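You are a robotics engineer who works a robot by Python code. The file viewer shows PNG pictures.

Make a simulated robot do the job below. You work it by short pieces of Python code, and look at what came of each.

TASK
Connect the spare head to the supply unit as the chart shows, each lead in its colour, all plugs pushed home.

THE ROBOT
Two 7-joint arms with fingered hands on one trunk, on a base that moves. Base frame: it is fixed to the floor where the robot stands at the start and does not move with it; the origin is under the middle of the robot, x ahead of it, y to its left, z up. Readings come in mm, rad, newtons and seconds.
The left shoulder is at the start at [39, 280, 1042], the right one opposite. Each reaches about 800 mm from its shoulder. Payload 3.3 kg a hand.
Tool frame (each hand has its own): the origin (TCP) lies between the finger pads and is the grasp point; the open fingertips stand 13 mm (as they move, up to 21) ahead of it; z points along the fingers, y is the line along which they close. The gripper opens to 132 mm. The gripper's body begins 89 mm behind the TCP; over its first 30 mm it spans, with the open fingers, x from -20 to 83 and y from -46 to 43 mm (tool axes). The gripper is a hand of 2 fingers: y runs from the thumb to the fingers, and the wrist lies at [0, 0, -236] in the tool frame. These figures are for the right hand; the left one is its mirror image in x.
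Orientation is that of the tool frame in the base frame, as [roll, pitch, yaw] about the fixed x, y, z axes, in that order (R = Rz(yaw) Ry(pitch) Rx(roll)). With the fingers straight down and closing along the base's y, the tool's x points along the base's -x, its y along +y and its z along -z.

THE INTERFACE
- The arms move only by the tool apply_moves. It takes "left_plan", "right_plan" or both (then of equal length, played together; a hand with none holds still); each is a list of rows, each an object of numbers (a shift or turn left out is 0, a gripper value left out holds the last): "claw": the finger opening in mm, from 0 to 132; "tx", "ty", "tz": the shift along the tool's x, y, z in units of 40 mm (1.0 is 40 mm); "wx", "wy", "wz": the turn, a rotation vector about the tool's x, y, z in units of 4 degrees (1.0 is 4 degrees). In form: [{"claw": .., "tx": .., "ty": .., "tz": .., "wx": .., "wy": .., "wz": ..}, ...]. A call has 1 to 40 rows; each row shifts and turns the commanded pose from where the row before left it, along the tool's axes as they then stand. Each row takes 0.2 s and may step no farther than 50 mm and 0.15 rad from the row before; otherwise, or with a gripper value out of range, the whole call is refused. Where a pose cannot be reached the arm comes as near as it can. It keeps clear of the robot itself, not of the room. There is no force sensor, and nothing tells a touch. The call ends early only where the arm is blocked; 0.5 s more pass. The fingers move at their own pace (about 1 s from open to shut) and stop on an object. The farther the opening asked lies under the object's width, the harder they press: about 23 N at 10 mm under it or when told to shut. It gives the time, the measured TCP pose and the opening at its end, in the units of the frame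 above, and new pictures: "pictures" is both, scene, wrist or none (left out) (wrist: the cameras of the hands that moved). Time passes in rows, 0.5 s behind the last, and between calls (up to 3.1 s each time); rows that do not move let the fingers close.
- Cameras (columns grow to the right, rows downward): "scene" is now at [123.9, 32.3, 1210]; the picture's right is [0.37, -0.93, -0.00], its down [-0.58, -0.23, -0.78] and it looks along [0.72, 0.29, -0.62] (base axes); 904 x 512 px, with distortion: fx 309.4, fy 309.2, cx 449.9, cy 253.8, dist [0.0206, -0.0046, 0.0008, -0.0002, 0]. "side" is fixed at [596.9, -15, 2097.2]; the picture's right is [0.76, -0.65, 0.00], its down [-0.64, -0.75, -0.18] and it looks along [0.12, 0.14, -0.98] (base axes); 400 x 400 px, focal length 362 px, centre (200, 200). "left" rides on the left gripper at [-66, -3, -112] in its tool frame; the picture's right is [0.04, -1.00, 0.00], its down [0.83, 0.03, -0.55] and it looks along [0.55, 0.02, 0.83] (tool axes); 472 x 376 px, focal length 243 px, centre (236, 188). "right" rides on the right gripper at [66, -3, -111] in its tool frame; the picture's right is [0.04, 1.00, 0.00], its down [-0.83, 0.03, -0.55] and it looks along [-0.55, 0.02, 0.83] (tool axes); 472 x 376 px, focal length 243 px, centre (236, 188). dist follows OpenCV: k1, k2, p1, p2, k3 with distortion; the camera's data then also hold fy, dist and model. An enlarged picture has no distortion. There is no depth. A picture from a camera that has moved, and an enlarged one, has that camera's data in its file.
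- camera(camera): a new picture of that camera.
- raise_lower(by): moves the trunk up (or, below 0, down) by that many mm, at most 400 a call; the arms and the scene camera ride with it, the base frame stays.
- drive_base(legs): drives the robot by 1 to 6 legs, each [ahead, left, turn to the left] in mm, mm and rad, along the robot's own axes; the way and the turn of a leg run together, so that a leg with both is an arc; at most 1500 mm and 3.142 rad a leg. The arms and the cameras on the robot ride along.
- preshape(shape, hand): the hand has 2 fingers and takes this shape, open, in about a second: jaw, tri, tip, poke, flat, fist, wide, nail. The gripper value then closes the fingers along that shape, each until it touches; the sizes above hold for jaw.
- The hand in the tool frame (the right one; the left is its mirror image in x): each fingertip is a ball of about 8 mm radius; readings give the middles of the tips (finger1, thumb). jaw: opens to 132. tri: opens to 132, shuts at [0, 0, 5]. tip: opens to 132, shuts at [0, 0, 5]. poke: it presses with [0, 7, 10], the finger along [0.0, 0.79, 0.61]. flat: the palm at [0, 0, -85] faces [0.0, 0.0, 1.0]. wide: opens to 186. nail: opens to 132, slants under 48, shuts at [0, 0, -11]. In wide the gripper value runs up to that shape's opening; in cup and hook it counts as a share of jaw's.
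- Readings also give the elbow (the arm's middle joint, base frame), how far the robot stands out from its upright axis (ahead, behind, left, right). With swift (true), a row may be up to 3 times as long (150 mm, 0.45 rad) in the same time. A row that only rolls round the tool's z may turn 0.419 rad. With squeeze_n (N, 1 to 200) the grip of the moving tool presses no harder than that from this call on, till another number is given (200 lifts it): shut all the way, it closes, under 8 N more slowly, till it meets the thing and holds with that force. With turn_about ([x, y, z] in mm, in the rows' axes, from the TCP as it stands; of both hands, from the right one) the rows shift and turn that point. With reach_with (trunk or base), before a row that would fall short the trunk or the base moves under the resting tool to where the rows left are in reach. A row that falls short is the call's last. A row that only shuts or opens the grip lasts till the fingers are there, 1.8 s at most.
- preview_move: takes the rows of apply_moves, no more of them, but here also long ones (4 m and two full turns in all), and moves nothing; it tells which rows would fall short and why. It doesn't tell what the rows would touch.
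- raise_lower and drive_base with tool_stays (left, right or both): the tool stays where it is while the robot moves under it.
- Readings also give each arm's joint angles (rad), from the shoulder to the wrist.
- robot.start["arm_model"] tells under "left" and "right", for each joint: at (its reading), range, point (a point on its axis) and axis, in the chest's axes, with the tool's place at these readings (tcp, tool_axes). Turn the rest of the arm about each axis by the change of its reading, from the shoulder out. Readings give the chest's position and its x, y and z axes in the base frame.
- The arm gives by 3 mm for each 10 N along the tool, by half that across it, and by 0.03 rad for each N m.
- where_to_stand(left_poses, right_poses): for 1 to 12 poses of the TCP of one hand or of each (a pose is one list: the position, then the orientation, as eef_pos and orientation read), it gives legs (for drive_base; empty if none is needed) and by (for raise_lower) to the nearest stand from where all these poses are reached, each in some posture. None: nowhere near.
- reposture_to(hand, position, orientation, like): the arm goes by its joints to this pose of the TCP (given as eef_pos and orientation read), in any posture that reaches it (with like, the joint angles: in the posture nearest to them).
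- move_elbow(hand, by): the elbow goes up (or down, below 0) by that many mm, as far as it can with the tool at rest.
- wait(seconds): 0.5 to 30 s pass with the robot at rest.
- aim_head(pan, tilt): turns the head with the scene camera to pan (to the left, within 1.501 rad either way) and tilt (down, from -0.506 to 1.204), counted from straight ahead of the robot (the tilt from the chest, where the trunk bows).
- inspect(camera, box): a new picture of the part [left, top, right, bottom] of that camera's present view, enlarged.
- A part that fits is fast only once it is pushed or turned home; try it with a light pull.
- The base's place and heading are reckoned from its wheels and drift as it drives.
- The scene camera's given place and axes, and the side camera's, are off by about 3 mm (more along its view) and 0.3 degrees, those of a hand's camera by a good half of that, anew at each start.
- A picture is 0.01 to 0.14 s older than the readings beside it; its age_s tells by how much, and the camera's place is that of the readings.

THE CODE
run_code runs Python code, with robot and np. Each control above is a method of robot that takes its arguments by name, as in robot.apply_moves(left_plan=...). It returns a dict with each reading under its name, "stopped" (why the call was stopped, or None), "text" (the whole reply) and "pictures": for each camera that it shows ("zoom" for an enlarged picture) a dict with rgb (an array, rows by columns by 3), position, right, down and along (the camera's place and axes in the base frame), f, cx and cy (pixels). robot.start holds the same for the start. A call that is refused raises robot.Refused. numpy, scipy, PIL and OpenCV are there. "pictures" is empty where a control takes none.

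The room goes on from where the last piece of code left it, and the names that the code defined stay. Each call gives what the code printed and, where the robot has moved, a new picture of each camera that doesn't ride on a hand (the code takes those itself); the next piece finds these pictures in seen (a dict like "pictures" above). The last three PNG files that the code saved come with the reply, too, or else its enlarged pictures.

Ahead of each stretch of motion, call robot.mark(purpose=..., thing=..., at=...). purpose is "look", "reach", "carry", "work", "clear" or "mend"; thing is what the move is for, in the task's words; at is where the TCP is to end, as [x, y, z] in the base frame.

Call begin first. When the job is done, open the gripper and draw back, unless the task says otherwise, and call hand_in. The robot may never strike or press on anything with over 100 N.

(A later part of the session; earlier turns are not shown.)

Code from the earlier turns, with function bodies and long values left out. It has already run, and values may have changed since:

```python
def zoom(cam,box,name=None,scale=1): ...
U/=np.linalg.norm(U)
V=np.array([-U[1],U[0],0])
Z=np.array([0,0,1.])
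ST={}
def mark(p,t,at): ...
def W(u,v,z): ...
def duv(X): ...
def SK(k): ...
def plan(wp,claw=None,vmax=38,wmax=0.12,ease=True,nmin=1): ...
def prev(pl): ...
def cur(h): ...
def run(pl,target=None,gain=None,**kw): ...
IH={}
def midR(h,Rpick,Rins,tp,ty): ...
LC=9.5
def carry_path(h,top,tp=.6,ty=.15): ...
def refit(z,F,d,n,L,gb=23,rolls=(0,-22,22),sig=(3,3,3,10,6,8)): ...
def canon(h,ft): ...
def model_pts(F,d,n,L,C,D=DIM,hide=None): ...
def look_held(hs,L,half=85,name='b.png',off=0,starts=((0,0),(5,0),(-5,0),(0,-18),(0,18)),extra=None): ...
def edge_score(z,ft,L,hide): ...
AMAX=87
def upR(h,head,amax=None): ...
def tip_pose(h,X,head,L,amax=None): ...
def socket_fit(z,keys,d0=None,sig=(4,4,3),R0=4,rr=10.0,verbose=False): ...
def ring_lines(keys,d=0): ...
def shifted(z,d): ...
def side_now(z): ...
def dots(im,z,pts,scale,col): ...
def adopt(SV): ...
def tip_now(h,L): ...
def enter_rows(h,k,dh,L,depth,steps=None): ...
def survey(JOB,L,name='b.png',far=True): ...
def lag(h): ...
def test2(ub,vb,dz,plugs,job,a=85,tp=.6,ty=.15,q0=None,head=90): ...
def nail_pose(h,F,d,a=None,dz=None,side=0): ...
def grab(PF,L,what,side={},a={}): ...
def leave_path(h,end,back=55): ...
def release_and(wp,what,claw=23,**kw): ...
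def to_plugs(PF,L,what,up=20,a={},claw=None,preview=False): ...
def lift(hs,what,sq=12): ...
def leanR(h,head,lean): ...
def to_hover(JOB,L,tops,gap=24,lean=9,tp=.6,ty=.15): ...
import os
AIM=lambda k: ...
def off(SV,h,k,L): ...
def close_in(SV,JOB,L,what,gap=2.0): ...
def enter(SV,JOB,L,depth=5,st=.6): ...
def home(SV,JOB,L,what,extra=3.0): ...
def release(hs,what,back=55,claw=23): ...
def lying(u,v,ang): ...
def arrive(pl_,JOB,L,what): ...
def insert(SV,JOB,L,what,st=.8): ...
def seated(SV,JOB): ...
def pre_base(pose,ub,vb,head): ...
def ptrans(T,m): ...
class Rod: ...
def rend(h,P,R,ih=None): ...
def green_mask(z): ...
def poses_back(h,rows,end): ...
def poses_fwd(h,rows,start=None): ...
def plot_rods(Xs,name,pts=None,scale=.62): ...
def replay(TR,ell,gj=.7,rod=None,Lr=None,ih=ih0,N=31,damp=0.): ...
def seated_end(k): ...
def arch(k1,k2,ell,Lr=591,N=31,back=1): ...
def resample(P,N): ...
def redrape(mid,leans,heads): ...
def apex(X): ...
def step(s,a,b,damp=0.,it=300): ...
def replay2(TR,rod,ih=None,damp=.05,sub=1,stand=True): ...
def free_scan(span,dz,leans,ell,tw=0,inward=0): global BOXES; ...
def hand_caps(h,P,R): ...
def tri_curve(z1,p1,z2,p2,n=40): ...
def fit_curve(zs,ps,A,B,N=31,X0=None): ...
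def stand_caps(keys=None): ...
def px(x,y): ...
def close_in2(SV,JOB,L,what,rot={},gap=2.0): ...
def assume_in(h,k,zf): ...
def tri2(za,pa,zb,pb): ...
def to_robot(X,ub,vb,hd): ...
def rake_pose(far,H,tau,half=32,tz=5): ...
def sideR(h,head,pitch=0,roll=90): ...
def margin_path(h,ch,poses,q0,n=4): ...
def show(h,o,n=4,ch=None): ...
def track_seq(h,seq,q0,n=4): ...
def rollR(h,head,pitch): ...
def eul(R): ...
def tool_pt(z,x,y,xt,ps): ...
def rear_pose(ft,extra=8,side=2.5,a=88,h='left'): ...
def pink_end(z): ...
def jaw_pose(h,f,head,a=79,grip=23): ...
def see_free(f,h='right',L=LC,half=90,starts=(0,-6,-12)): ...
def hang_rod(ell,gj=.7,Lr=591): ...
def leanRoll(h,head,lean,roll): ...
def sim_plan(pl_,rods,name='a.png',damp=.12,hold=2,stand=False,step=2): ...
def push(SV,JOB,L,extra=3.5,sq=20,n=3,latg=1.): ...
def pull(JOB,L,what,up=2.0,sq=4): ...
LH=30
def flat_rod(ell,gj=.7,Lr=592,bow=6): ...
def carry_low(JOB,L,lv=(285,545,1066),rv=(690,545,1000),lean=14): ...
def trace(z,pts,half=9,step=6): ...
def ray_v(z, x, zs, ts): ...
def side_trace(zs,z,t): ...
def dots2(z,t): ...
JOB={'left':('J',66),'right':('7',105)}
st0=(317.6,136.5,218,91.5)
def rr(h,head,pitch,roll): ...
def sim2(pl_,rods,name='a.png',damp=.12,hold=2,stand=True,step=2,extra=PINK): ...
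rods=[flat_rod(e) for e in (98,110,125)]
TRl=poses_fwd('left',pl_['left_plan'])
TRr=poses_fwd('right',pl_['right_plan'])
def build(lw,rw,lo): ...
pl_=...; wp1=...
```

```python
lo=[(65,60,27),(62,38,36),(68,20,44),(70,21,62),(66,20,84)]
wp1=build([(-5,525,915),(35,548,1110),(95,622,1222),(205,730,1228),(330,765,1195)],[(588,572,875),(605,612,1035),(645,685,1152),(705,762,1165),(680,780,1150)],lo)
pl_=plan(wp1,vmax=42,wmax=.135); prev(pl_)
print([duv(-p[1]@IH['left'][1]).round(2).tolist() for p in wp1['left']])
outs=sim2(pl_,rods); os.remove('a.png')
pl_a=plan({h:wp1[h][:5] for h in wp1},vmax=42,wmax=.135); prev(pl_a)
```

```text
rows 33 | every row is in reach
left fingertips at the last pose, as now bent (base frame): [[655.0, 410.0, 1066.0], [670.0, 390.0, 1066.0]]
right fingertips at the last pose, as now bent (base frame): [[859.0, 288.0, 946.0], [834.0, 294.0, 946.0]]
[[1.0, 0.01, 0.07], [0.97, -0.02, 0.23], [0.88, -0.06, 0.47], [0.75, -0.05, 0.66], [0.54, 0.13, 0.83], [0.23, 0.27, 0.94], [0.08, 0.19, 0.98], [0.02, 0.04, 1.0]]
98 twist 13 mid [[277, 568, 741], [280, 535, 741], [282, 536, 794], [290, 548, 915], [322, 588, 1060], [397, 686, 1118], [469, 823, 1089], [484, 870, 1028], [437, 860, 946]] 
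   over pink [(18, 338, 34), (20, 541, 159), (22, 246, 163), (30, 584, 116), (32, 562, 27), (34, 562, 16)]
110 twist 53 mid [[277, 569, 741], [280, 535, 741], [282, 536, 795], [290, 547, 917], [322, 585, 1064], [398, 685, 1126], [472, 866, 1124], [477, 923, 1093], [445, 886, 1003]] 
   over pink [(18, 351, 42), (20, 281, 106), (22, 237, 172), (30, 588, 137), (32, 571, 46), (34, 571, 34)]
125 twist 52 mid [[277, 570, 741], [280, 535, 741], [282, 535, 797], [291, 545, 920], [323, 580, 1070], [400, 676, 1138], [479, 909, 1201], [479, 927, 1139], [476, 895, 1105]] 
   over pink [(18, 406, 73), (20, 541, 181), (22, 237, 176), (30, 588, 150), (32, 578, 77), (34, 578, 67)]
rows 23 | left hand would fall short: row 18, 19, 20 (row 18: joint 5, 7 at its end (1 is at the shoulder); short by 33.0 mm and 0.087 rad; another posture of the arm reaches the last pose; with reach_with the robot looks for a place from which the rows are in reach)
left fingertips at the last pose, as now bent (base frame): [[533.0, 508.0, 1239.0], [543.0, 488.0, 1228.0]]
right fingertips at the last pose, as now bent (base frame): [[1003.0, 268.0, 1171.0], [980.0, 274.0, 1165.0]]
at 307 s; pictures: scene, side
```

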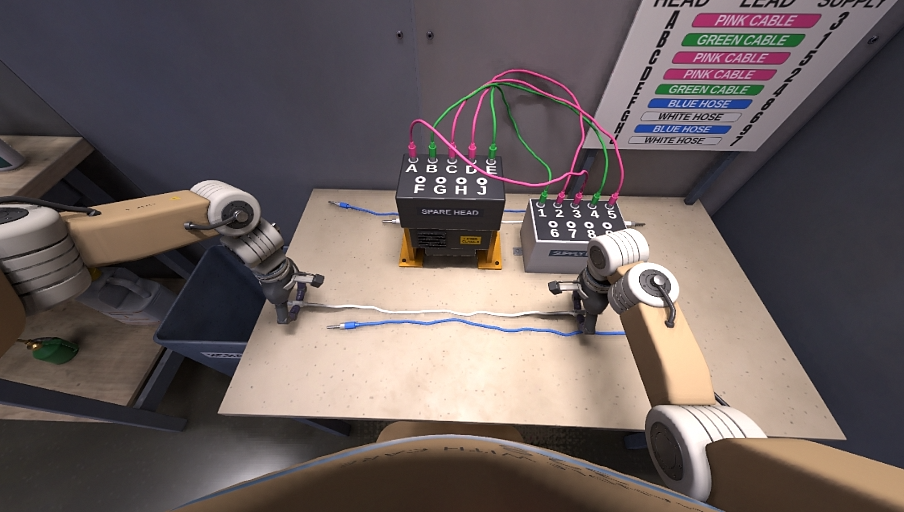

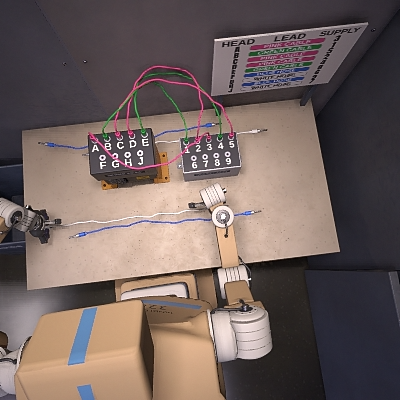

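```python
LW=[(-5,528,915),(35,555,1110),(90,630,1220),(200,735,1225),(325,765,1190)]; RW=[(588,572,875),(605,612,1035),(645,685,1152),(705,762,1165),(680,780,1150)]
for lo in ([(68,60,24),(64,36,28),(68,16,32),(72,19,52),(68,20,78)],[(70,58,20),(68,32,22),(72,12,28),(76,16,50),(70,20,78)],[(68,60,24),(62,33,30),(64,12,36),(68,17,56),(66,20,80)]):
    wp1=build(LW,RW,lo); print([duv(-p[1]@IH['left'][1]).round(2).tolist() for p in wp1['left']])
    track_seq('left',[(st0,cur('left'))]+[(st0,p) for p in wp1['left'][:6]],ST['left_joint angles'],n=6)
    for n_,vm in ((8,42),(5,42),(5,36),(6,39)):
        p_=plan({'left':wp1['left'][:n_]},vmax=vm,wmax=.135); print('   ',robot.preview_move(**p_)['text'].split('\n')[0][:110])
```

```text
[[1.0, 0.01, 0.07], [0.98, -0.01, 0.21], [0.91, -0.14, 0.39], [0.84, -0.19, 0.51], [0.66, 0.05, 0.75], [0.31, 0.23, 0.92], [0.08, 0.19, 0.98], [0.02, 0.04, 1.0]]
   0 [-36. 529. 757.] [ 1.25  0.58 -1.85  1.21 -1.07 -0.17  2.19] m 0.33 e 0.0 elbow [-107.  387. 1167.]
   1 [-26. 531. 797.] [ 1.36  0.69 -1.89  1.35 -1.04 -0.02  2.22] m 0.40 e 0.0 elbow [-134.  380. 1199.]
   2 [ -5. 528. 915.] [ 1.46  1.18 -1.8   2.14 -0.8  -0.45  2.34] m 0.37 e 0.0 elbow [-225.  278. 1238.]
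   3 [  35.  555. 1110.] [ 1.76  1.37 -1.56  2.43 -0.85 -0.35  2.55] m 0.08 e 0.3 elbow [-245.  227. 1276.]
   4 [  90.  630. 1220.] [ 1.77  1.14 -1.48  2.34 -0.68 -0.64  2.65] m 0.09 e 0.2 elbow [-219.  290. 1290.]
   5 [ 200.  735. 1225.] [ 1.34  0.42 -0.84  1.76 -1.06 -0.93  2.74] m 0.13 e 0.2 elbow [ -69.  419. 1213.]
   6 [ 325.  765. 1190.] [ 1.2   0.04 -0.82  1.41 -0.54 -1.02  2.55] m 0.30 e 0.1 elbow [  39.  428. 1167.]
    every row is in reach
    every row is in reach
    every row is in reach
    every row is in reach
[[1.0, 0.01, 0.07], [0.98, -0.05, 0.19], [0.93, -0.17, 0.32], [0.87, -0.18, 0.46], [0.67, 0.05, 0.74], [0.3, 0.24, 0.92], [0.08, 0.19, 0.98], [0.02, 0.04, 1.0]]
   0 [-36. 529. 757.] [ 1.25  0.58 -1.85  1.21 -1.07 -0.17  2.19] m 0.33 e 0.0 elbow [-107.  387. 1167.]
   1 [-26. 531. 797.] [ 1.36  0.69 -1.89  1.35 -1.04 -0.02  2.22] m 0.40 e 0.0 elbow [-134.  380. 1199.]
   2 [ -5. 528. 915.] [ 1.44  1.2  -1.8   2.17 -0.75 -0.51  2.27] m 0.35 e 0.0 elbow [-228.  273. 1235.]
   3 [  35.  555. 1110.] [ 1.72  1.39 -1.59  2.5  -0.77 -0.51  2.45] m 0.02 e 0.5 elbow [-246.  223. 1271.]
   4 [  90.  630. 1220.] [ 1.74  1.12 -1.54  2.38 -0.58 -0.82  2.56] m 0.02 e 0.4 elbow [-216.  296. 1286.]
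   5 [ 200.  735. 1225.] [ 1.32  0.41 -0.88  1.8  -0.97 -1.06  2.69] m 0.15 e 0.3 elbow [ -66.  419. 1204.]
   6 [ 325.  765. 1190.] [ 1.2   0.03 -0.85  1.41 -0.5  -1.06  2.55] m 0.35 e 0.0 elbow [  42.  428. 1168.]
    every row is in reach
    every row is in reach
    every row is in reach
    every row is in reach
[[1.0, 0.01, 0.07], [0.98, -0.01, 0.21], [0.89, -0.17, 0.43], [0.78, -0.25, 0.58], [0.6, 0.01, 0.8], [0.29, 0.23, 0.93], [0.08, 0.19, 0.98], [0.02, 0.04, 1.0]]
   0 [-36. 529. 757.] [ 1.25  0.58 -1.85  1.21 -1.07 -0.17  2.19] m 0.33 e 0.0 elbow [-107.  387. 1167.]
   1 [-26. 531. 797.] [ 1.36  0.69 -1.89  1.35 -1.04 -0.02  2.22] m 0.40 e 0.0 elbow [-134.  380. 1199.]
   2 [ -5. 528. 915.] [ 1.46  1.18 -1.8   2.14 -0.8  -0.45  2.34] m 0.37 e 0.0 elbow [-225.  278. 1238.]
   3 [  35.  555. 1110.] [ 1.69  1.44 -1.57  2.43 -0.71 -0.34  2.44] m 0.08 e 0.2 elbow [-249.  210. 1269.]
   4 [  90.  630. 1220.] [ 1.66  1.22 -1.51  2.32 -0.41 -0.57  2.47] m 0.09 e 0.2 elbow [-230.  270. 1273.]
   5 [ 200.  735. 1225.] [ 1.4   0.53 -1.    1.79 -0.86 -0.79  2.77] m 0.18 e 0.1 elbow [ -97.  409. 1227.]
   6 [ 325.  765. 1190.] [ 1.19  0.05 -0.8   1.41 -0.57 -0.98  2.57] m 0.26 e 0.1 elbow [  36.  427. 1166.]
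    every row is in reach
    every row is in reach
    every row is in reach
    every row is in reach
at 307 s; pictures: scene, side
```

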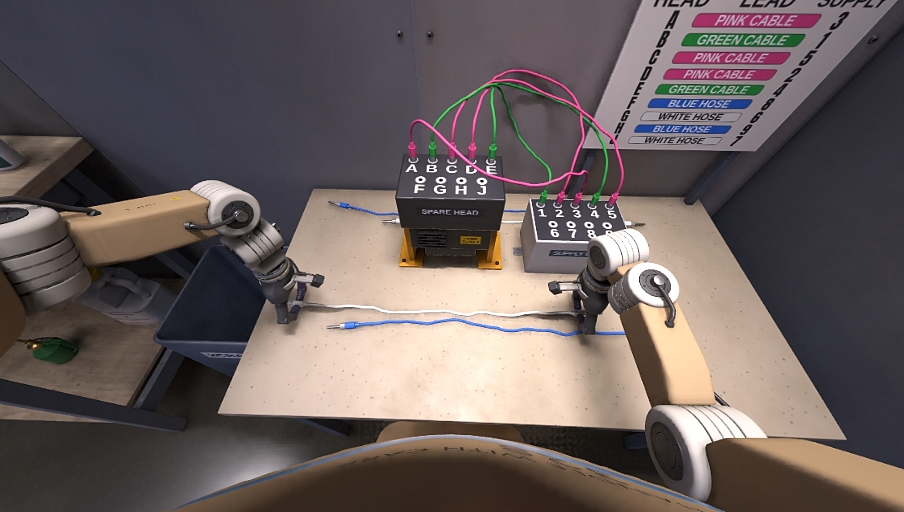

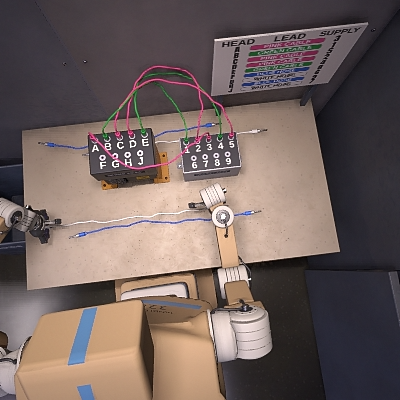

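```python
lo=[(68,60,24),(64,36,28),(68,16,32),(72,19,52),(68,20,78)]
wp1=build(LW,RW,lo)
pl_a=plan({h:wp1[h][:5] for h in wp1},vmax=40,wmax=.13)
TRl=poses_fwd('left',pl_a['left_plan']); TRr=poses_fwd('right',pl_a['right_plan'])
ch_=[int(np.linalg.norm(rend('left',*a)[0]-rend('right',*b)[0])) for a,b in zip(TRl,TRr)]; print(ch_)
t_=robot.preview_move(**pl_a)['text']; print(t_[:100])
if max(ch_)<583 and t_.startswith('every'):
    mark('carry','white hose',tip_pose('left',SK('J')-Z*LH,66,LH)[0])
    run(pl_a)
    look_held(['left','right'],LH)
    zoom('side',[50,30,280,260],'c.png',2)
```

```text
[580, 580, 578, 574, 571, 569, 567, 564, 562, 559, 555, 553, 551, 549, 546, 543, 540, 538, 535, 530, 522, 513, 502, 495, 491]
every row is in reach
left fingertips at the last pose, as now bent (base frame): [[532.0, 513.0, 12
left read [ 200.7  733.5 1228.7] lag [ 0.7 -1.5  3.7] rot [0.1 0.4 0. ] grip 9.1 q [ 1.55  0.5  -1.13  1.77 -0.99 -0.82  2.94]
right read [ 706.4  762.  1166.2] lag [1.4 0.  1.2] rot [ 0.3 -0.1 -0. ] grip 8.4 q [ 0.66  0.79 -0.04  1.71 -0.84 -0.56  2.43]
left in hand: face [ 20.8  -0.5 -11.4] a 93.9 yaw 0.4 | grip 20.7 behind face, e 2.0
   scores [0.66, 0.66, 0.66, 0.65, 0.67] roll -0  world tilt (u,v) [-39.6  -6.3]
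right in hand: face [-21.9  -1.2  -9.4] a 93.6 yaw 1.3 | grip 21.7 behind face, e 4.0
   scores [0.75, 0.74, 0.74, 0.74, 0.55] roll 1  world tilt (u,v) [ 19.9 -14.2]
at 315 s; pictures: scene, side, b.png, c.png
```

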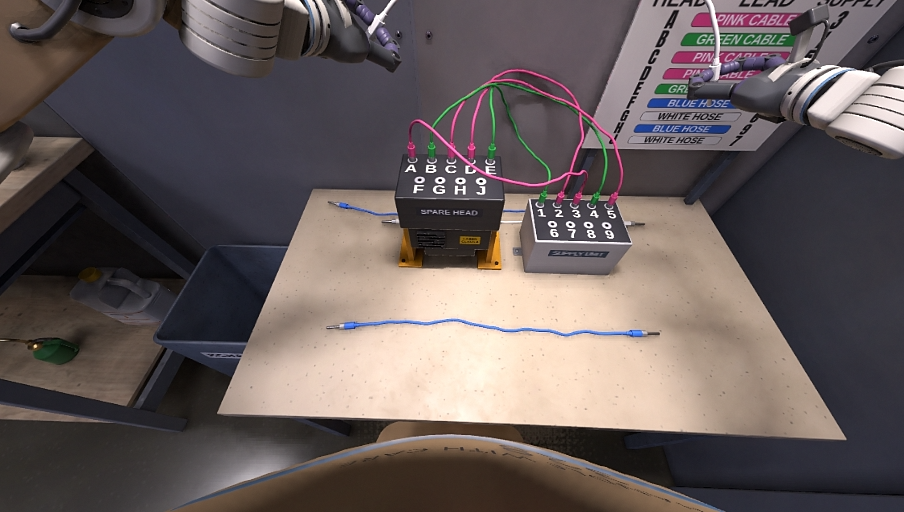

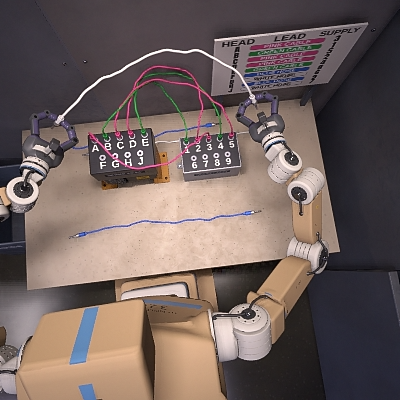

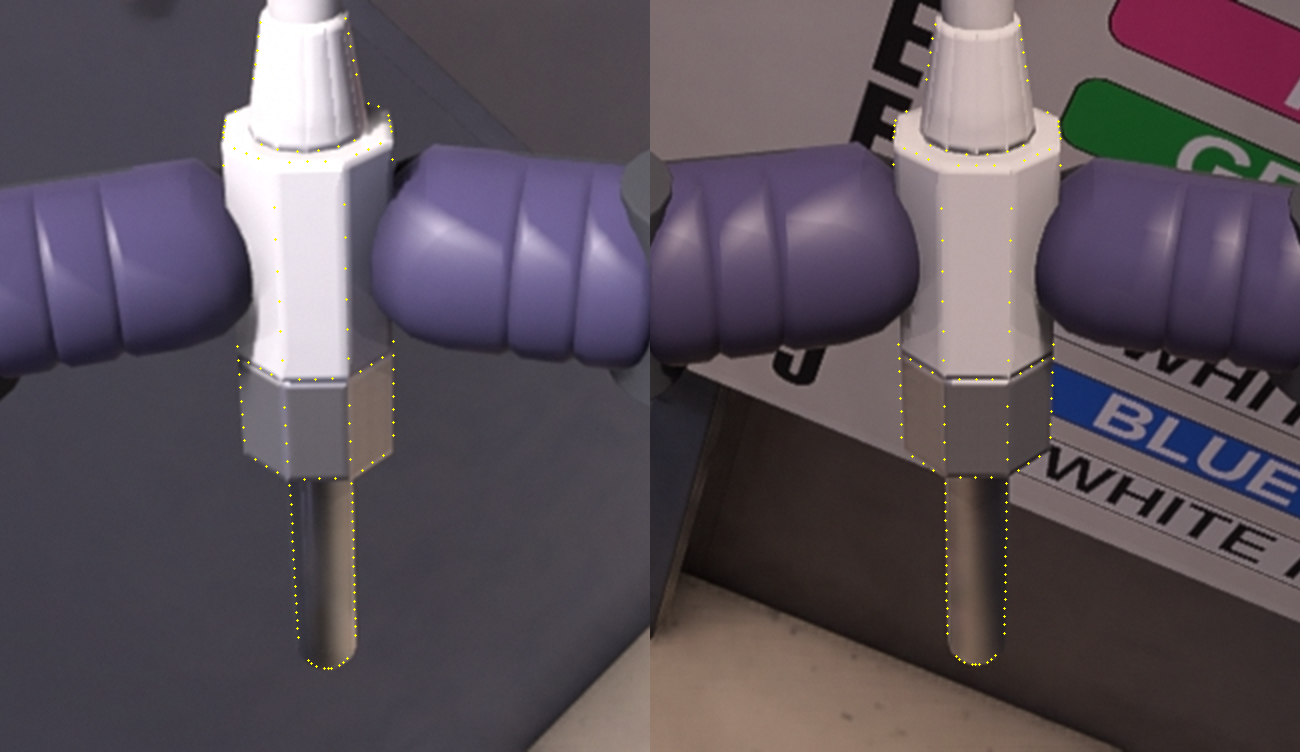

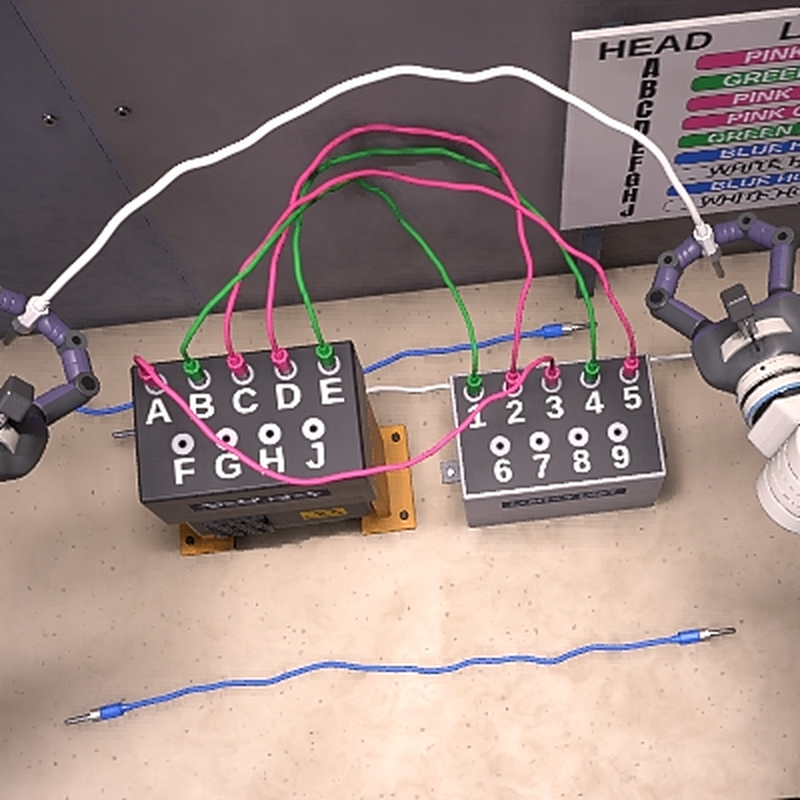

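```python
print(AMAX); AMAX=92
hl=tip_pose('left',SK('J')+Z*24,66,LH); hr=tip_pose('right',SK('7')+Z*24,105,LH)
wp={'left':[(W(305,745,1190),rr('left',68,16,76)),(W(361,720,1122),leanR('left',66,9)),hl],
    'right':[(W(655,755,1120),leanR('right',104,13)),(W(590,720,1025),leanR('right',105,9)),hr]}
pl_=plan(wp,vmax=32,wmax=.11)
t_=robot.preview_move(**pl_)['text']; print(t_[:200])
if t_.startswith('every'):
    SV=arrive(pl_,JOB,LH,'white hose')
```

```text
87
every row is in reach
left fingertips at the last pose, as now bent (base frame): [[657.0, 409.0, 1064.0], [670.0, 389.0, 1064.0]]
right fingertips at the last pose, as now bent (base frame): [[857.0,
left read [ 362.9  704.5 1064. ] lag [-0.2 -1.4 -1.7] rot [ 0.2 -0.2  0.1] grip 8.7 q [ 0.97  0.08 -1.68  1.37  0.83 -0.62  2.4 ]
right read [568.9 704.9 946. ] lag [ 0.1 -0.4 -0.2] rot [-0.4  0.1  0.2] grip 8.0 q [ 0.07  0.27 -0.15  1.51 -0.08  0.09  1.87]
left in hand: face [ 20.1  -0.9 -12.4] a 93.9 yaw 0.4 | grip 20.1 behind face, e 1.0
   scores [0.72, 0.58, 0.72, 0.72, 0.51] roll 0  world tilt (u,v) [-0.6 -1.6]
right in hand: face [-21.8  -1.2  -8.9] a 92.6 yaw 0.6 | grip 21.7 behind face, e 4.1
   scores [0.73, 0.74, 0.56, 0.74, 0.73] roll 2  world tilt (u,v) [-0.6 -1. ]
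left dh [ 0.4 -2.7  2.7] | hand tip [-0.6  0.6 20.4] face z 50.4 tilt [-0.1 -0.4] | all tip [-1.2 -0.8 22. ] face z 52.0 tilt [-0.5 -1.5]
left in hand: face [ 18.3  -0.8 -13.7] a 93.8 yaw 0.4 | grip 18.3 behind face, e -0.5
right dh [ 0.1 -0.8  1.7] | hand tip [-0.8  1.1 22.4] face z 52.4 tilt [-0.8 -1. ] | all tip [-0.6  0.4 23.3] face z 53.3 tilt [-0.9 -0.5]
right in hand: face [-20.8  -1.2  -9.9] a 92.0 yaw 0.5 | grip 20.7 behind face, e 2.8
at 320 s; pictures: scene, side, b.png
```

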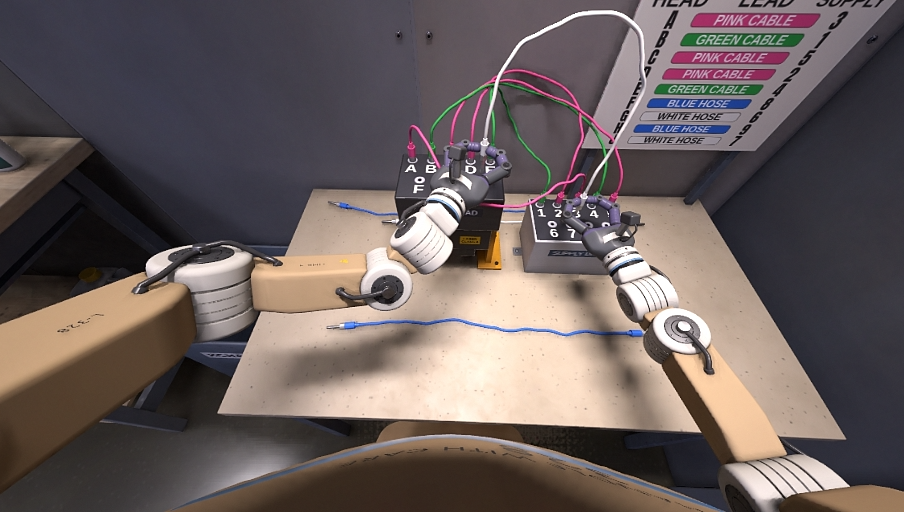

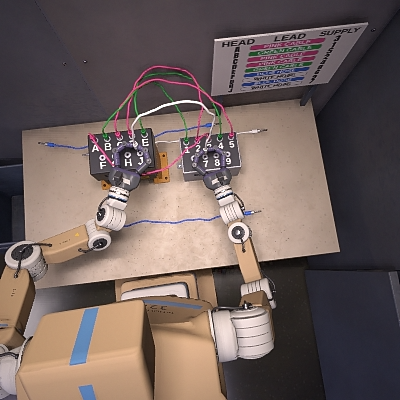

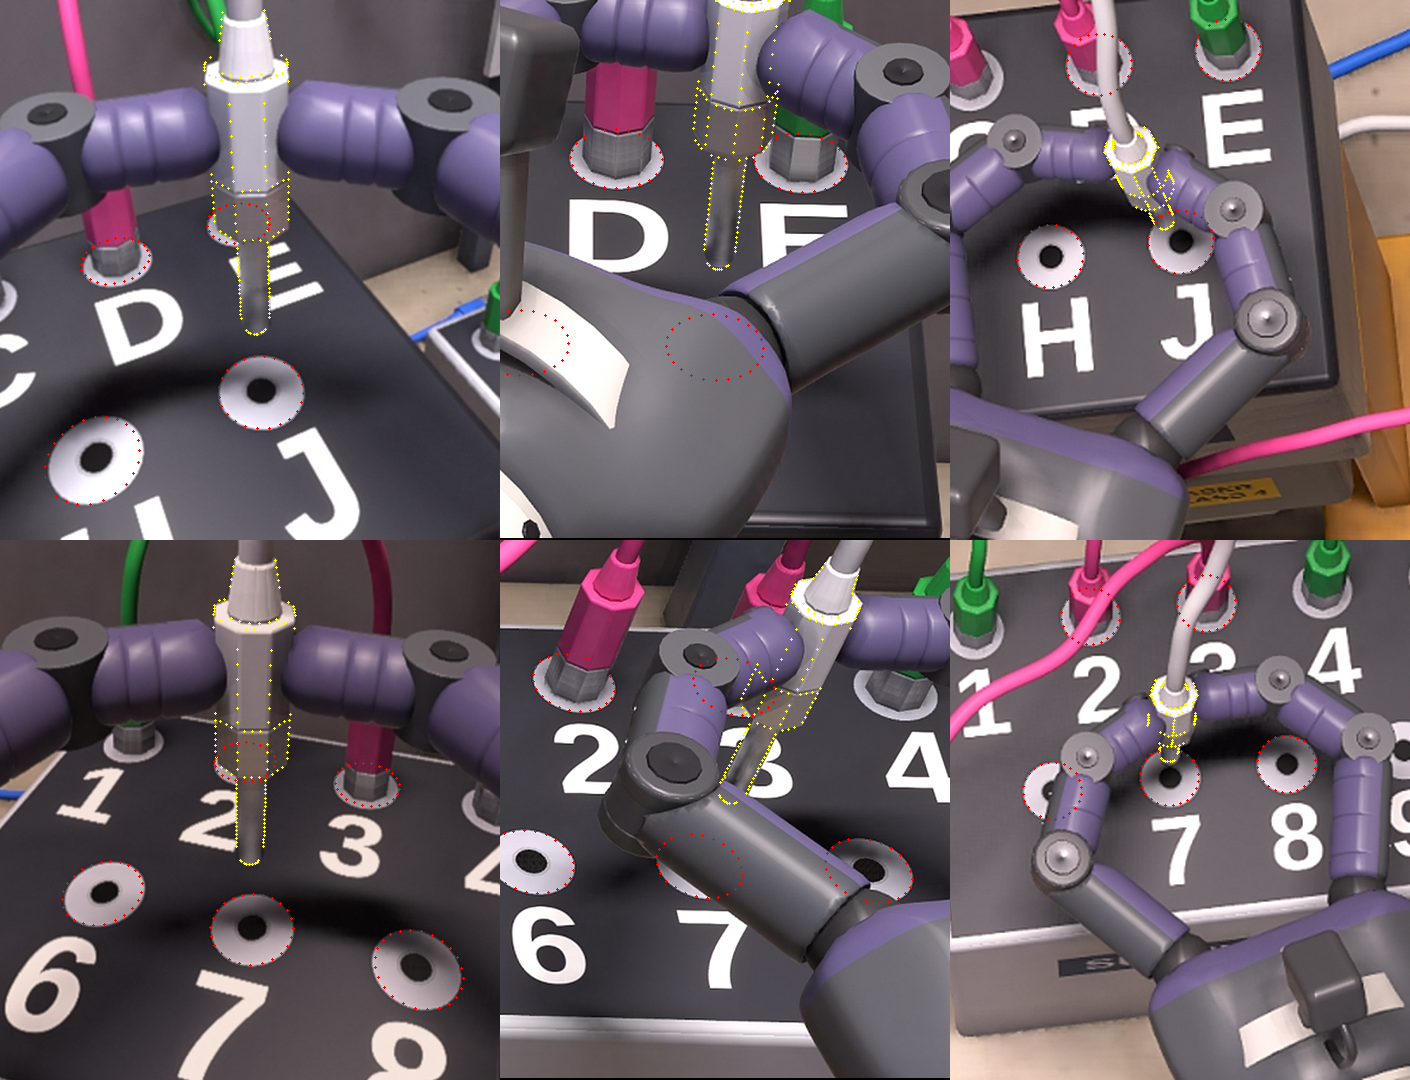

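```python
SV=close_in(SV,JOB,LH,'white hose')
```

```text
left read [ 363.9  704.7 1045.2] lag [-0.3 -1.6  0.7] rot [ 0.  -0.1  0. ] grip 8.7 q [ 0.94  0.06 -1.68  1.29  0.83 -0.56  2.41]
right read [568.  705.2 923.6] lag [-1.5  0.  -1.1] rot [-0.1  0.1  0. ] grip 8.0 q [ 0.09  0.25 -0.16  1.42 -0.07  0.17  1.85]
left dh [ 0.6 -4.2  2.4] | hand tip [0.  1.9 2.2] face z 32.2 tilt [-0.2 -0.5] | all tip [-0.3  1.1  2.9] face z 32.9 tilt [-0.5 -1.4]
left in hand: face [ 18.9  -0.8 -13.5] a 93.7 yaw 0.5 | grip 19.0 behind face, e -0.3
right dh [-0.5 -0.5  0.4] | hand tip [-1.2  1.1  1.3] face z 31.3 tilt [-0.9 -0.9] | all tip [-1.   0.7  1.9] face z 31.9 tilt [-1.  -0.4]
right in hand: face [-21.   -1.3  -9.8] a 91.8 yaw 0.5 | grip 21.0 behind face, e 2.9
at 321 s; pictures: scene, side, b.png
```

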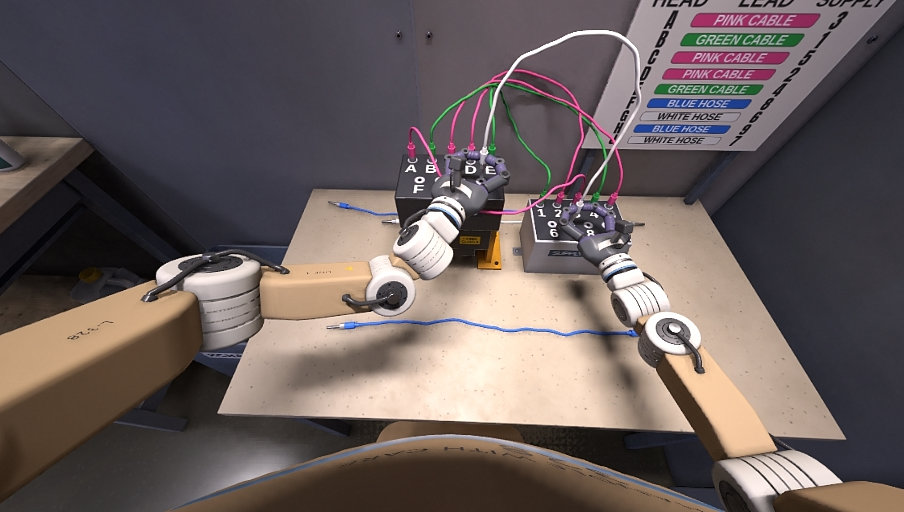

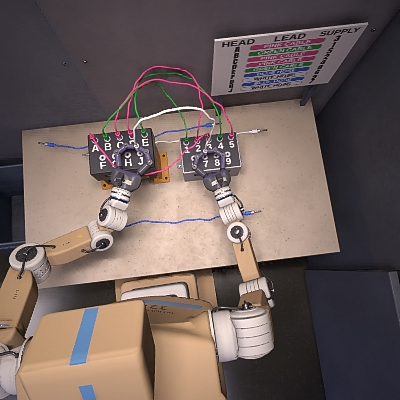

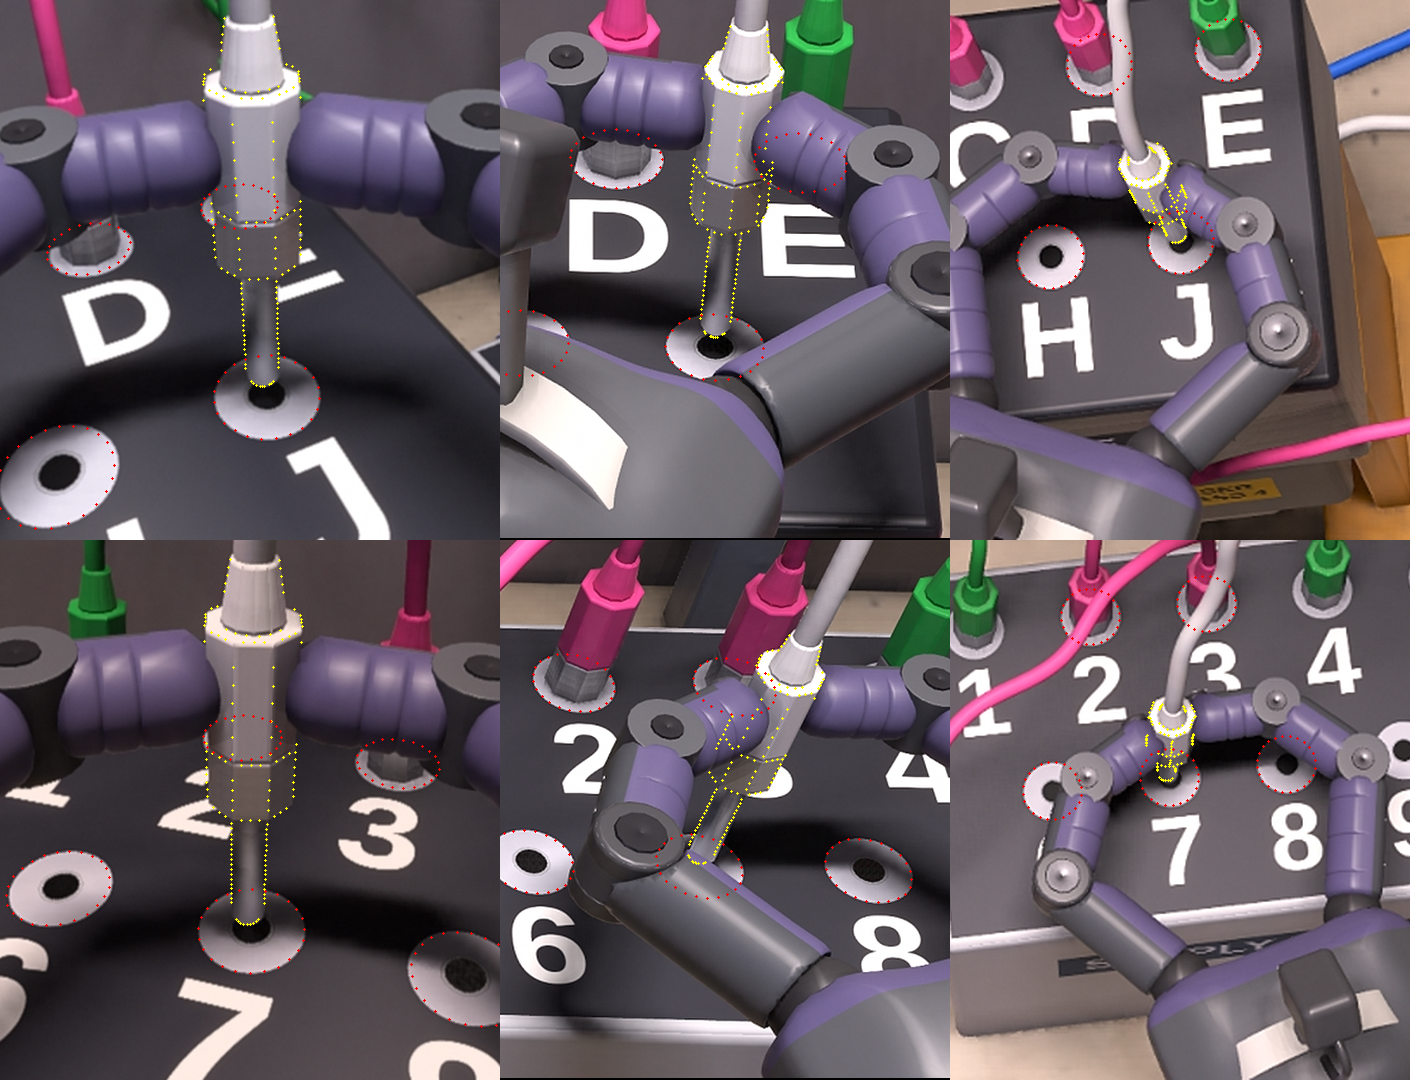

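```python
SV=enter(SV,JOB,LH,depth=7,st=.8)
```

```text
left read [ 362.7  706.5 1034.5] lag [-1.4  1.6 -0. ] rot [-0. -0.  0.] grip 8.7 q [ 0.92  0.05 -1.68  1.25  0.83 -0.53  2.42]
right read [571.4 704.  916.1] lag [ 1.6 -0.9  0.2] rot [-0.2 -0.1 -0.1] grip 8.0 q [ 0.09  0.25 -0.16  1.38 -0.08  0.21  1.84]
left dh [-0.4 -2.3  2.1] | hand tip [ 1.2  3.8 -8.2] face z 21.8 tilt [0.9 1.1] | all tip [ 1.7  5.  -7.9] face z 22.1 tilt [1.4 2.2]
left in hand: face [ 19.4  -0.9 -11.1] a 89.6 yaw 0.1 | grip 19.4 behind face, e 0.7
right dh [ 1.6 -1.8  0.5] | hand tip [-0.9  3.3 -5.9] face z 24.1 tilt [-2.2  1.9] | all tip [-0.9  3.3 -5.8] face z 24.1 tilt [-2.1  1.8]
right in hand: face [-21.3  -1.4  -8.2] a 89.4 yaw -0.2 | grip 21.4 behind face, e 3.6
at 322 s; pictures: scene, side, b.png
```

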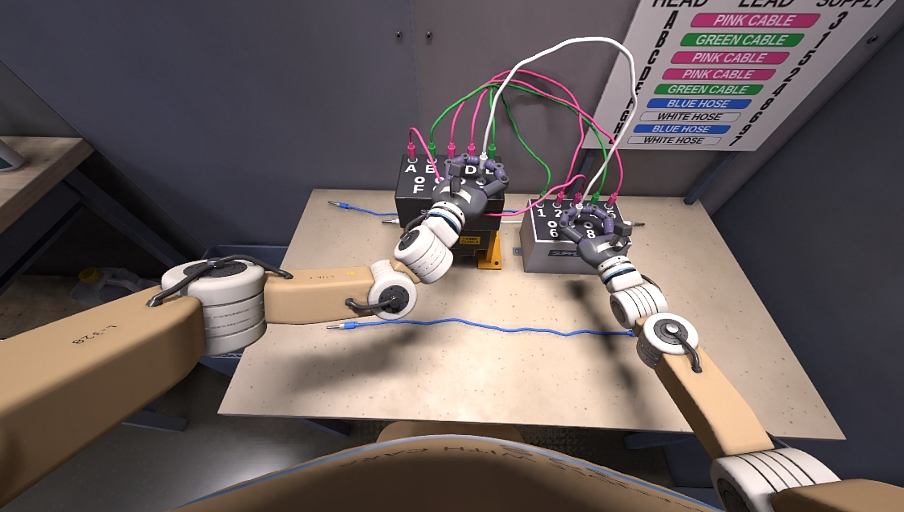

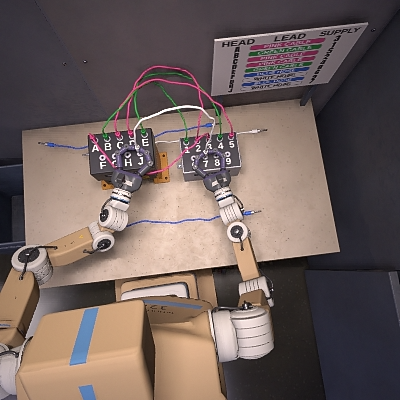

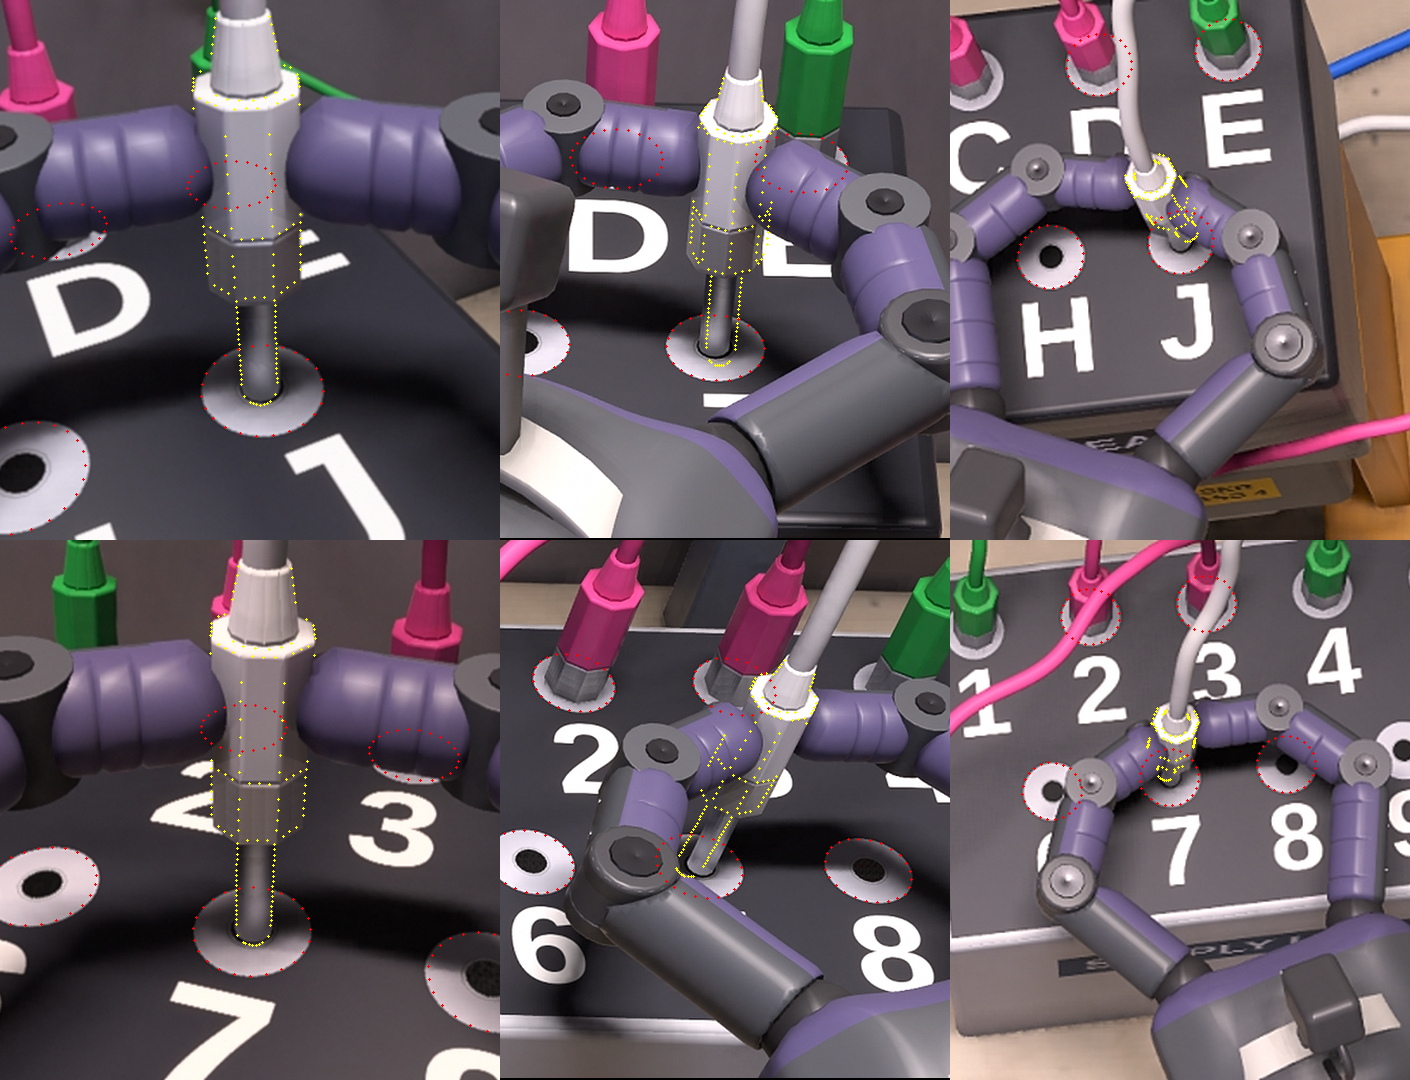

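```python
SV=push(SV,JOB,LH,extra=4,sq=20,n=6,latg=.7)
print(seated(SV,JOB))
```

```text
left read [ 363.7  704.4 1012.6] lag [-0.1  1.3  4.1] rot [ 0.1 -0.2 -0.1] grip 7.8 q [ 0.89  0.02 -1.71  1.16  0.85 -0.48  2.47]
right read [569.  704.1 891.7] lag [-0.  -0.   3.9] rot [ 0.2  0.1 -0. ] grip 8.3 q [ 0.13  0.23 -0.18  1.24 -0.07  0.31  1.82]
left dh [ 0.7 -1.8  0. ] | hand tip [  0.4   1.5 -27.2] face z 2.8 tilt [0.9 2.3] | all tip [  0.1   1.  -27.8] face z 2.2 tilt [0.1 0.7]
left in hand: face [ 19.4  -0.4 -12. ] a 91.6 yaw 0.8 | grip 19.4 behind face, e 0.5
right dh [ 0.4 -0.4 -0.6] | hand tip [ -0.3   0.7 -28.7] face z 1.3 tilt [-0.7  1.2] | all tip [ -0.4   1.2 -29.2] face z 0.7 tilt [-0.5  0.8]
right in hand: face [-21.3  -0.7  -8.8] a 91.2 yaw 1.2 | grip 21.2 behind face, e 3.7
{'left': 2.46, 'right': 1.16}
at 324 s; pictures: scene, side, b.png
```

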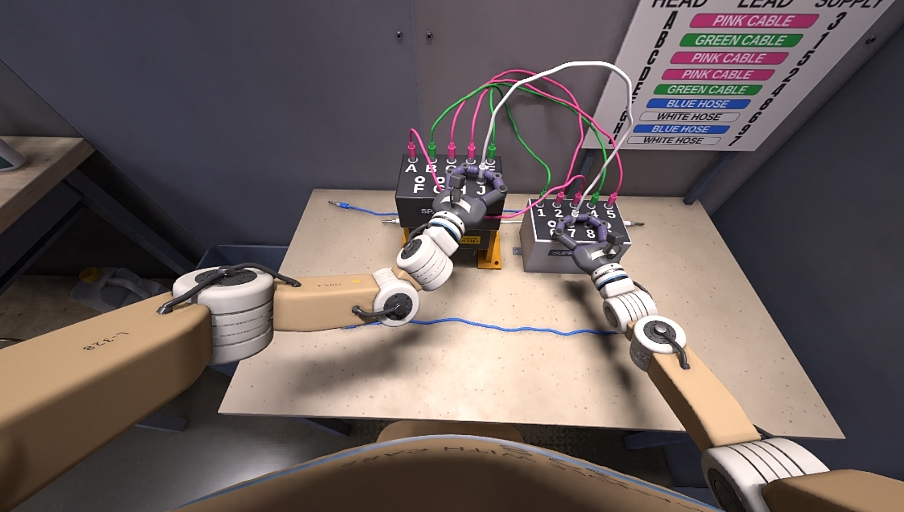

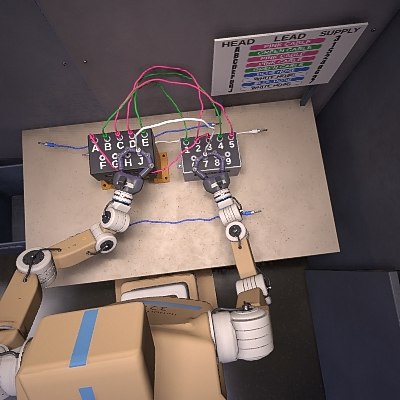

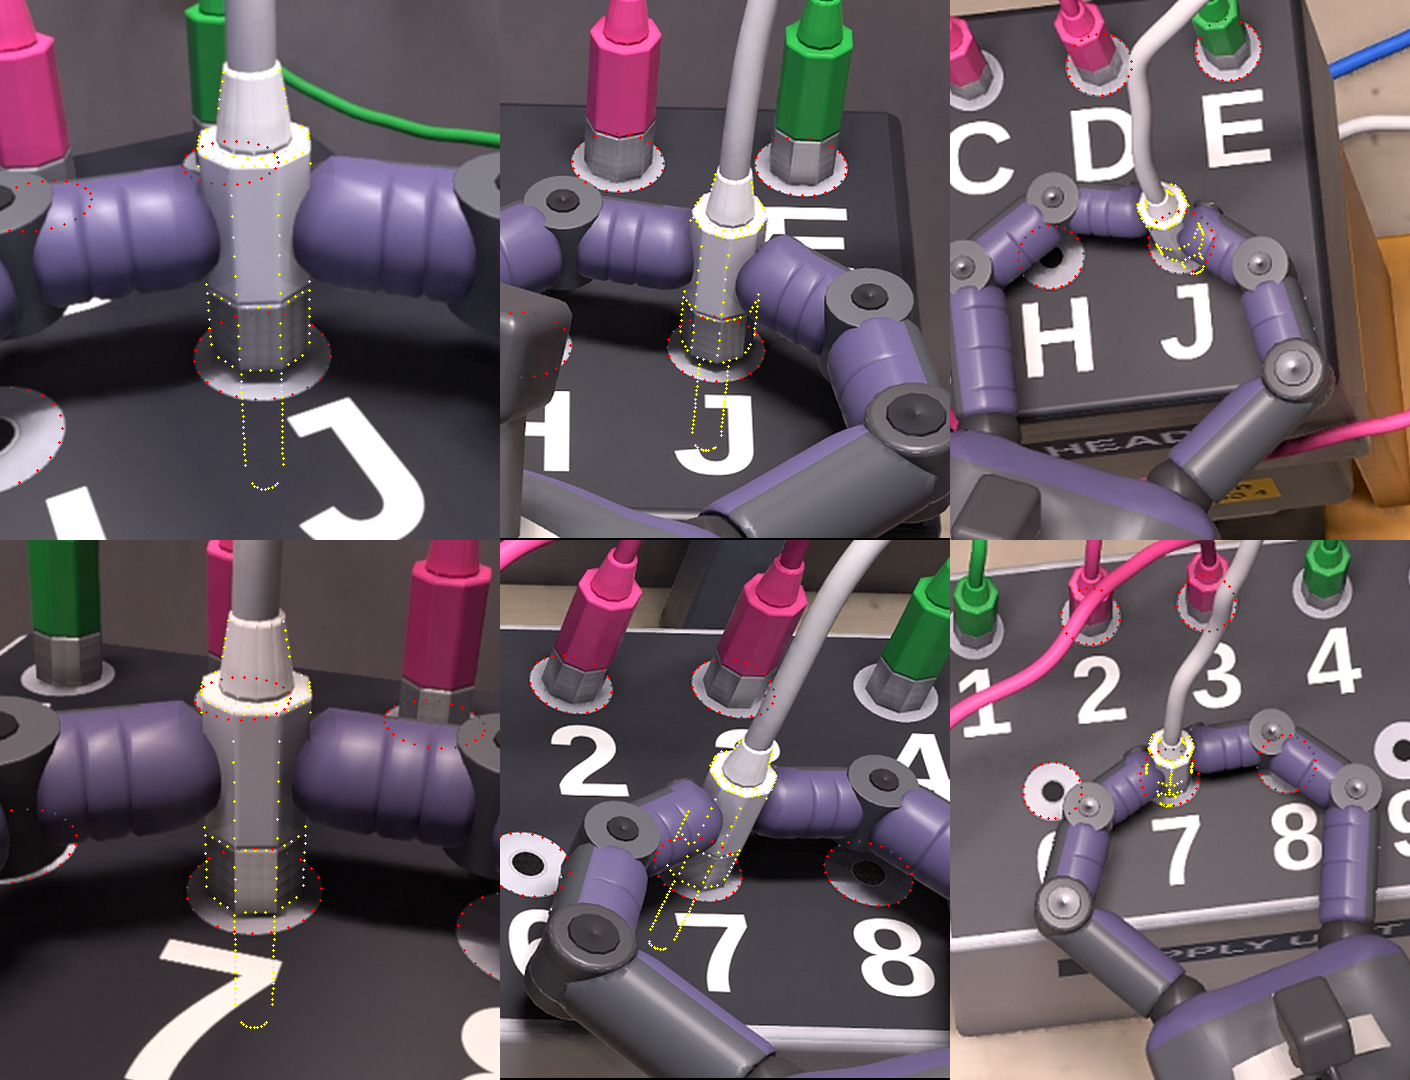

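```python
SV=push(SV,JOB,LC,extra=2.2,sq=20,n=2,latg=.5)
print(seated(SV,JOB))
```

```text
left read [ 363.5  704.  1010.6] lag [-0.3  0.7  6.5] rot [ 0.2 -0.3 -0.1] grip 7.6 q [ 0.88  0.01 -1.71  1.14  0.85 -0.46  2.48]
right read [569.2 704.6 890.6] lag [0.2 0.4 5.8] rot [ 0.5  0.1 -0. ] grip 8.3 q [ 0.13  0.23 -0.18  1.22 -0.07  0.32  1.82]
left dh [ 0.6 -2.   0.9] | hand tip [ 0.5  1.4 -9.5] face z 0.0 tilt [1.3 3.1] | all tip [  0.5   1.6 -10. ] face z -0.5 tilt [0.8 1.9]
left in hand: face [ 19.3  -0.5 -11.1] a 90.4 yaw 0.7 | grip 19.2 behind face, e 1.0
right dh [ 0.5  0.8 -0.7] | hand tip [-0.3  0.6 -9. ] face z 0.5 tilt [-1.   2.9] | all tip [-0.5  1.4 -9.8] face z -0.3 tilt [-0.7  2.2]
right in hand: face [-21.4  -0.8  -7.8] a 90.0 yaw 1.4 | grip 21.3 behind face, e 4.2
{'left': 0.37, 'right': 0.47}
at 325 s; pictures: scene, side, b.png
```

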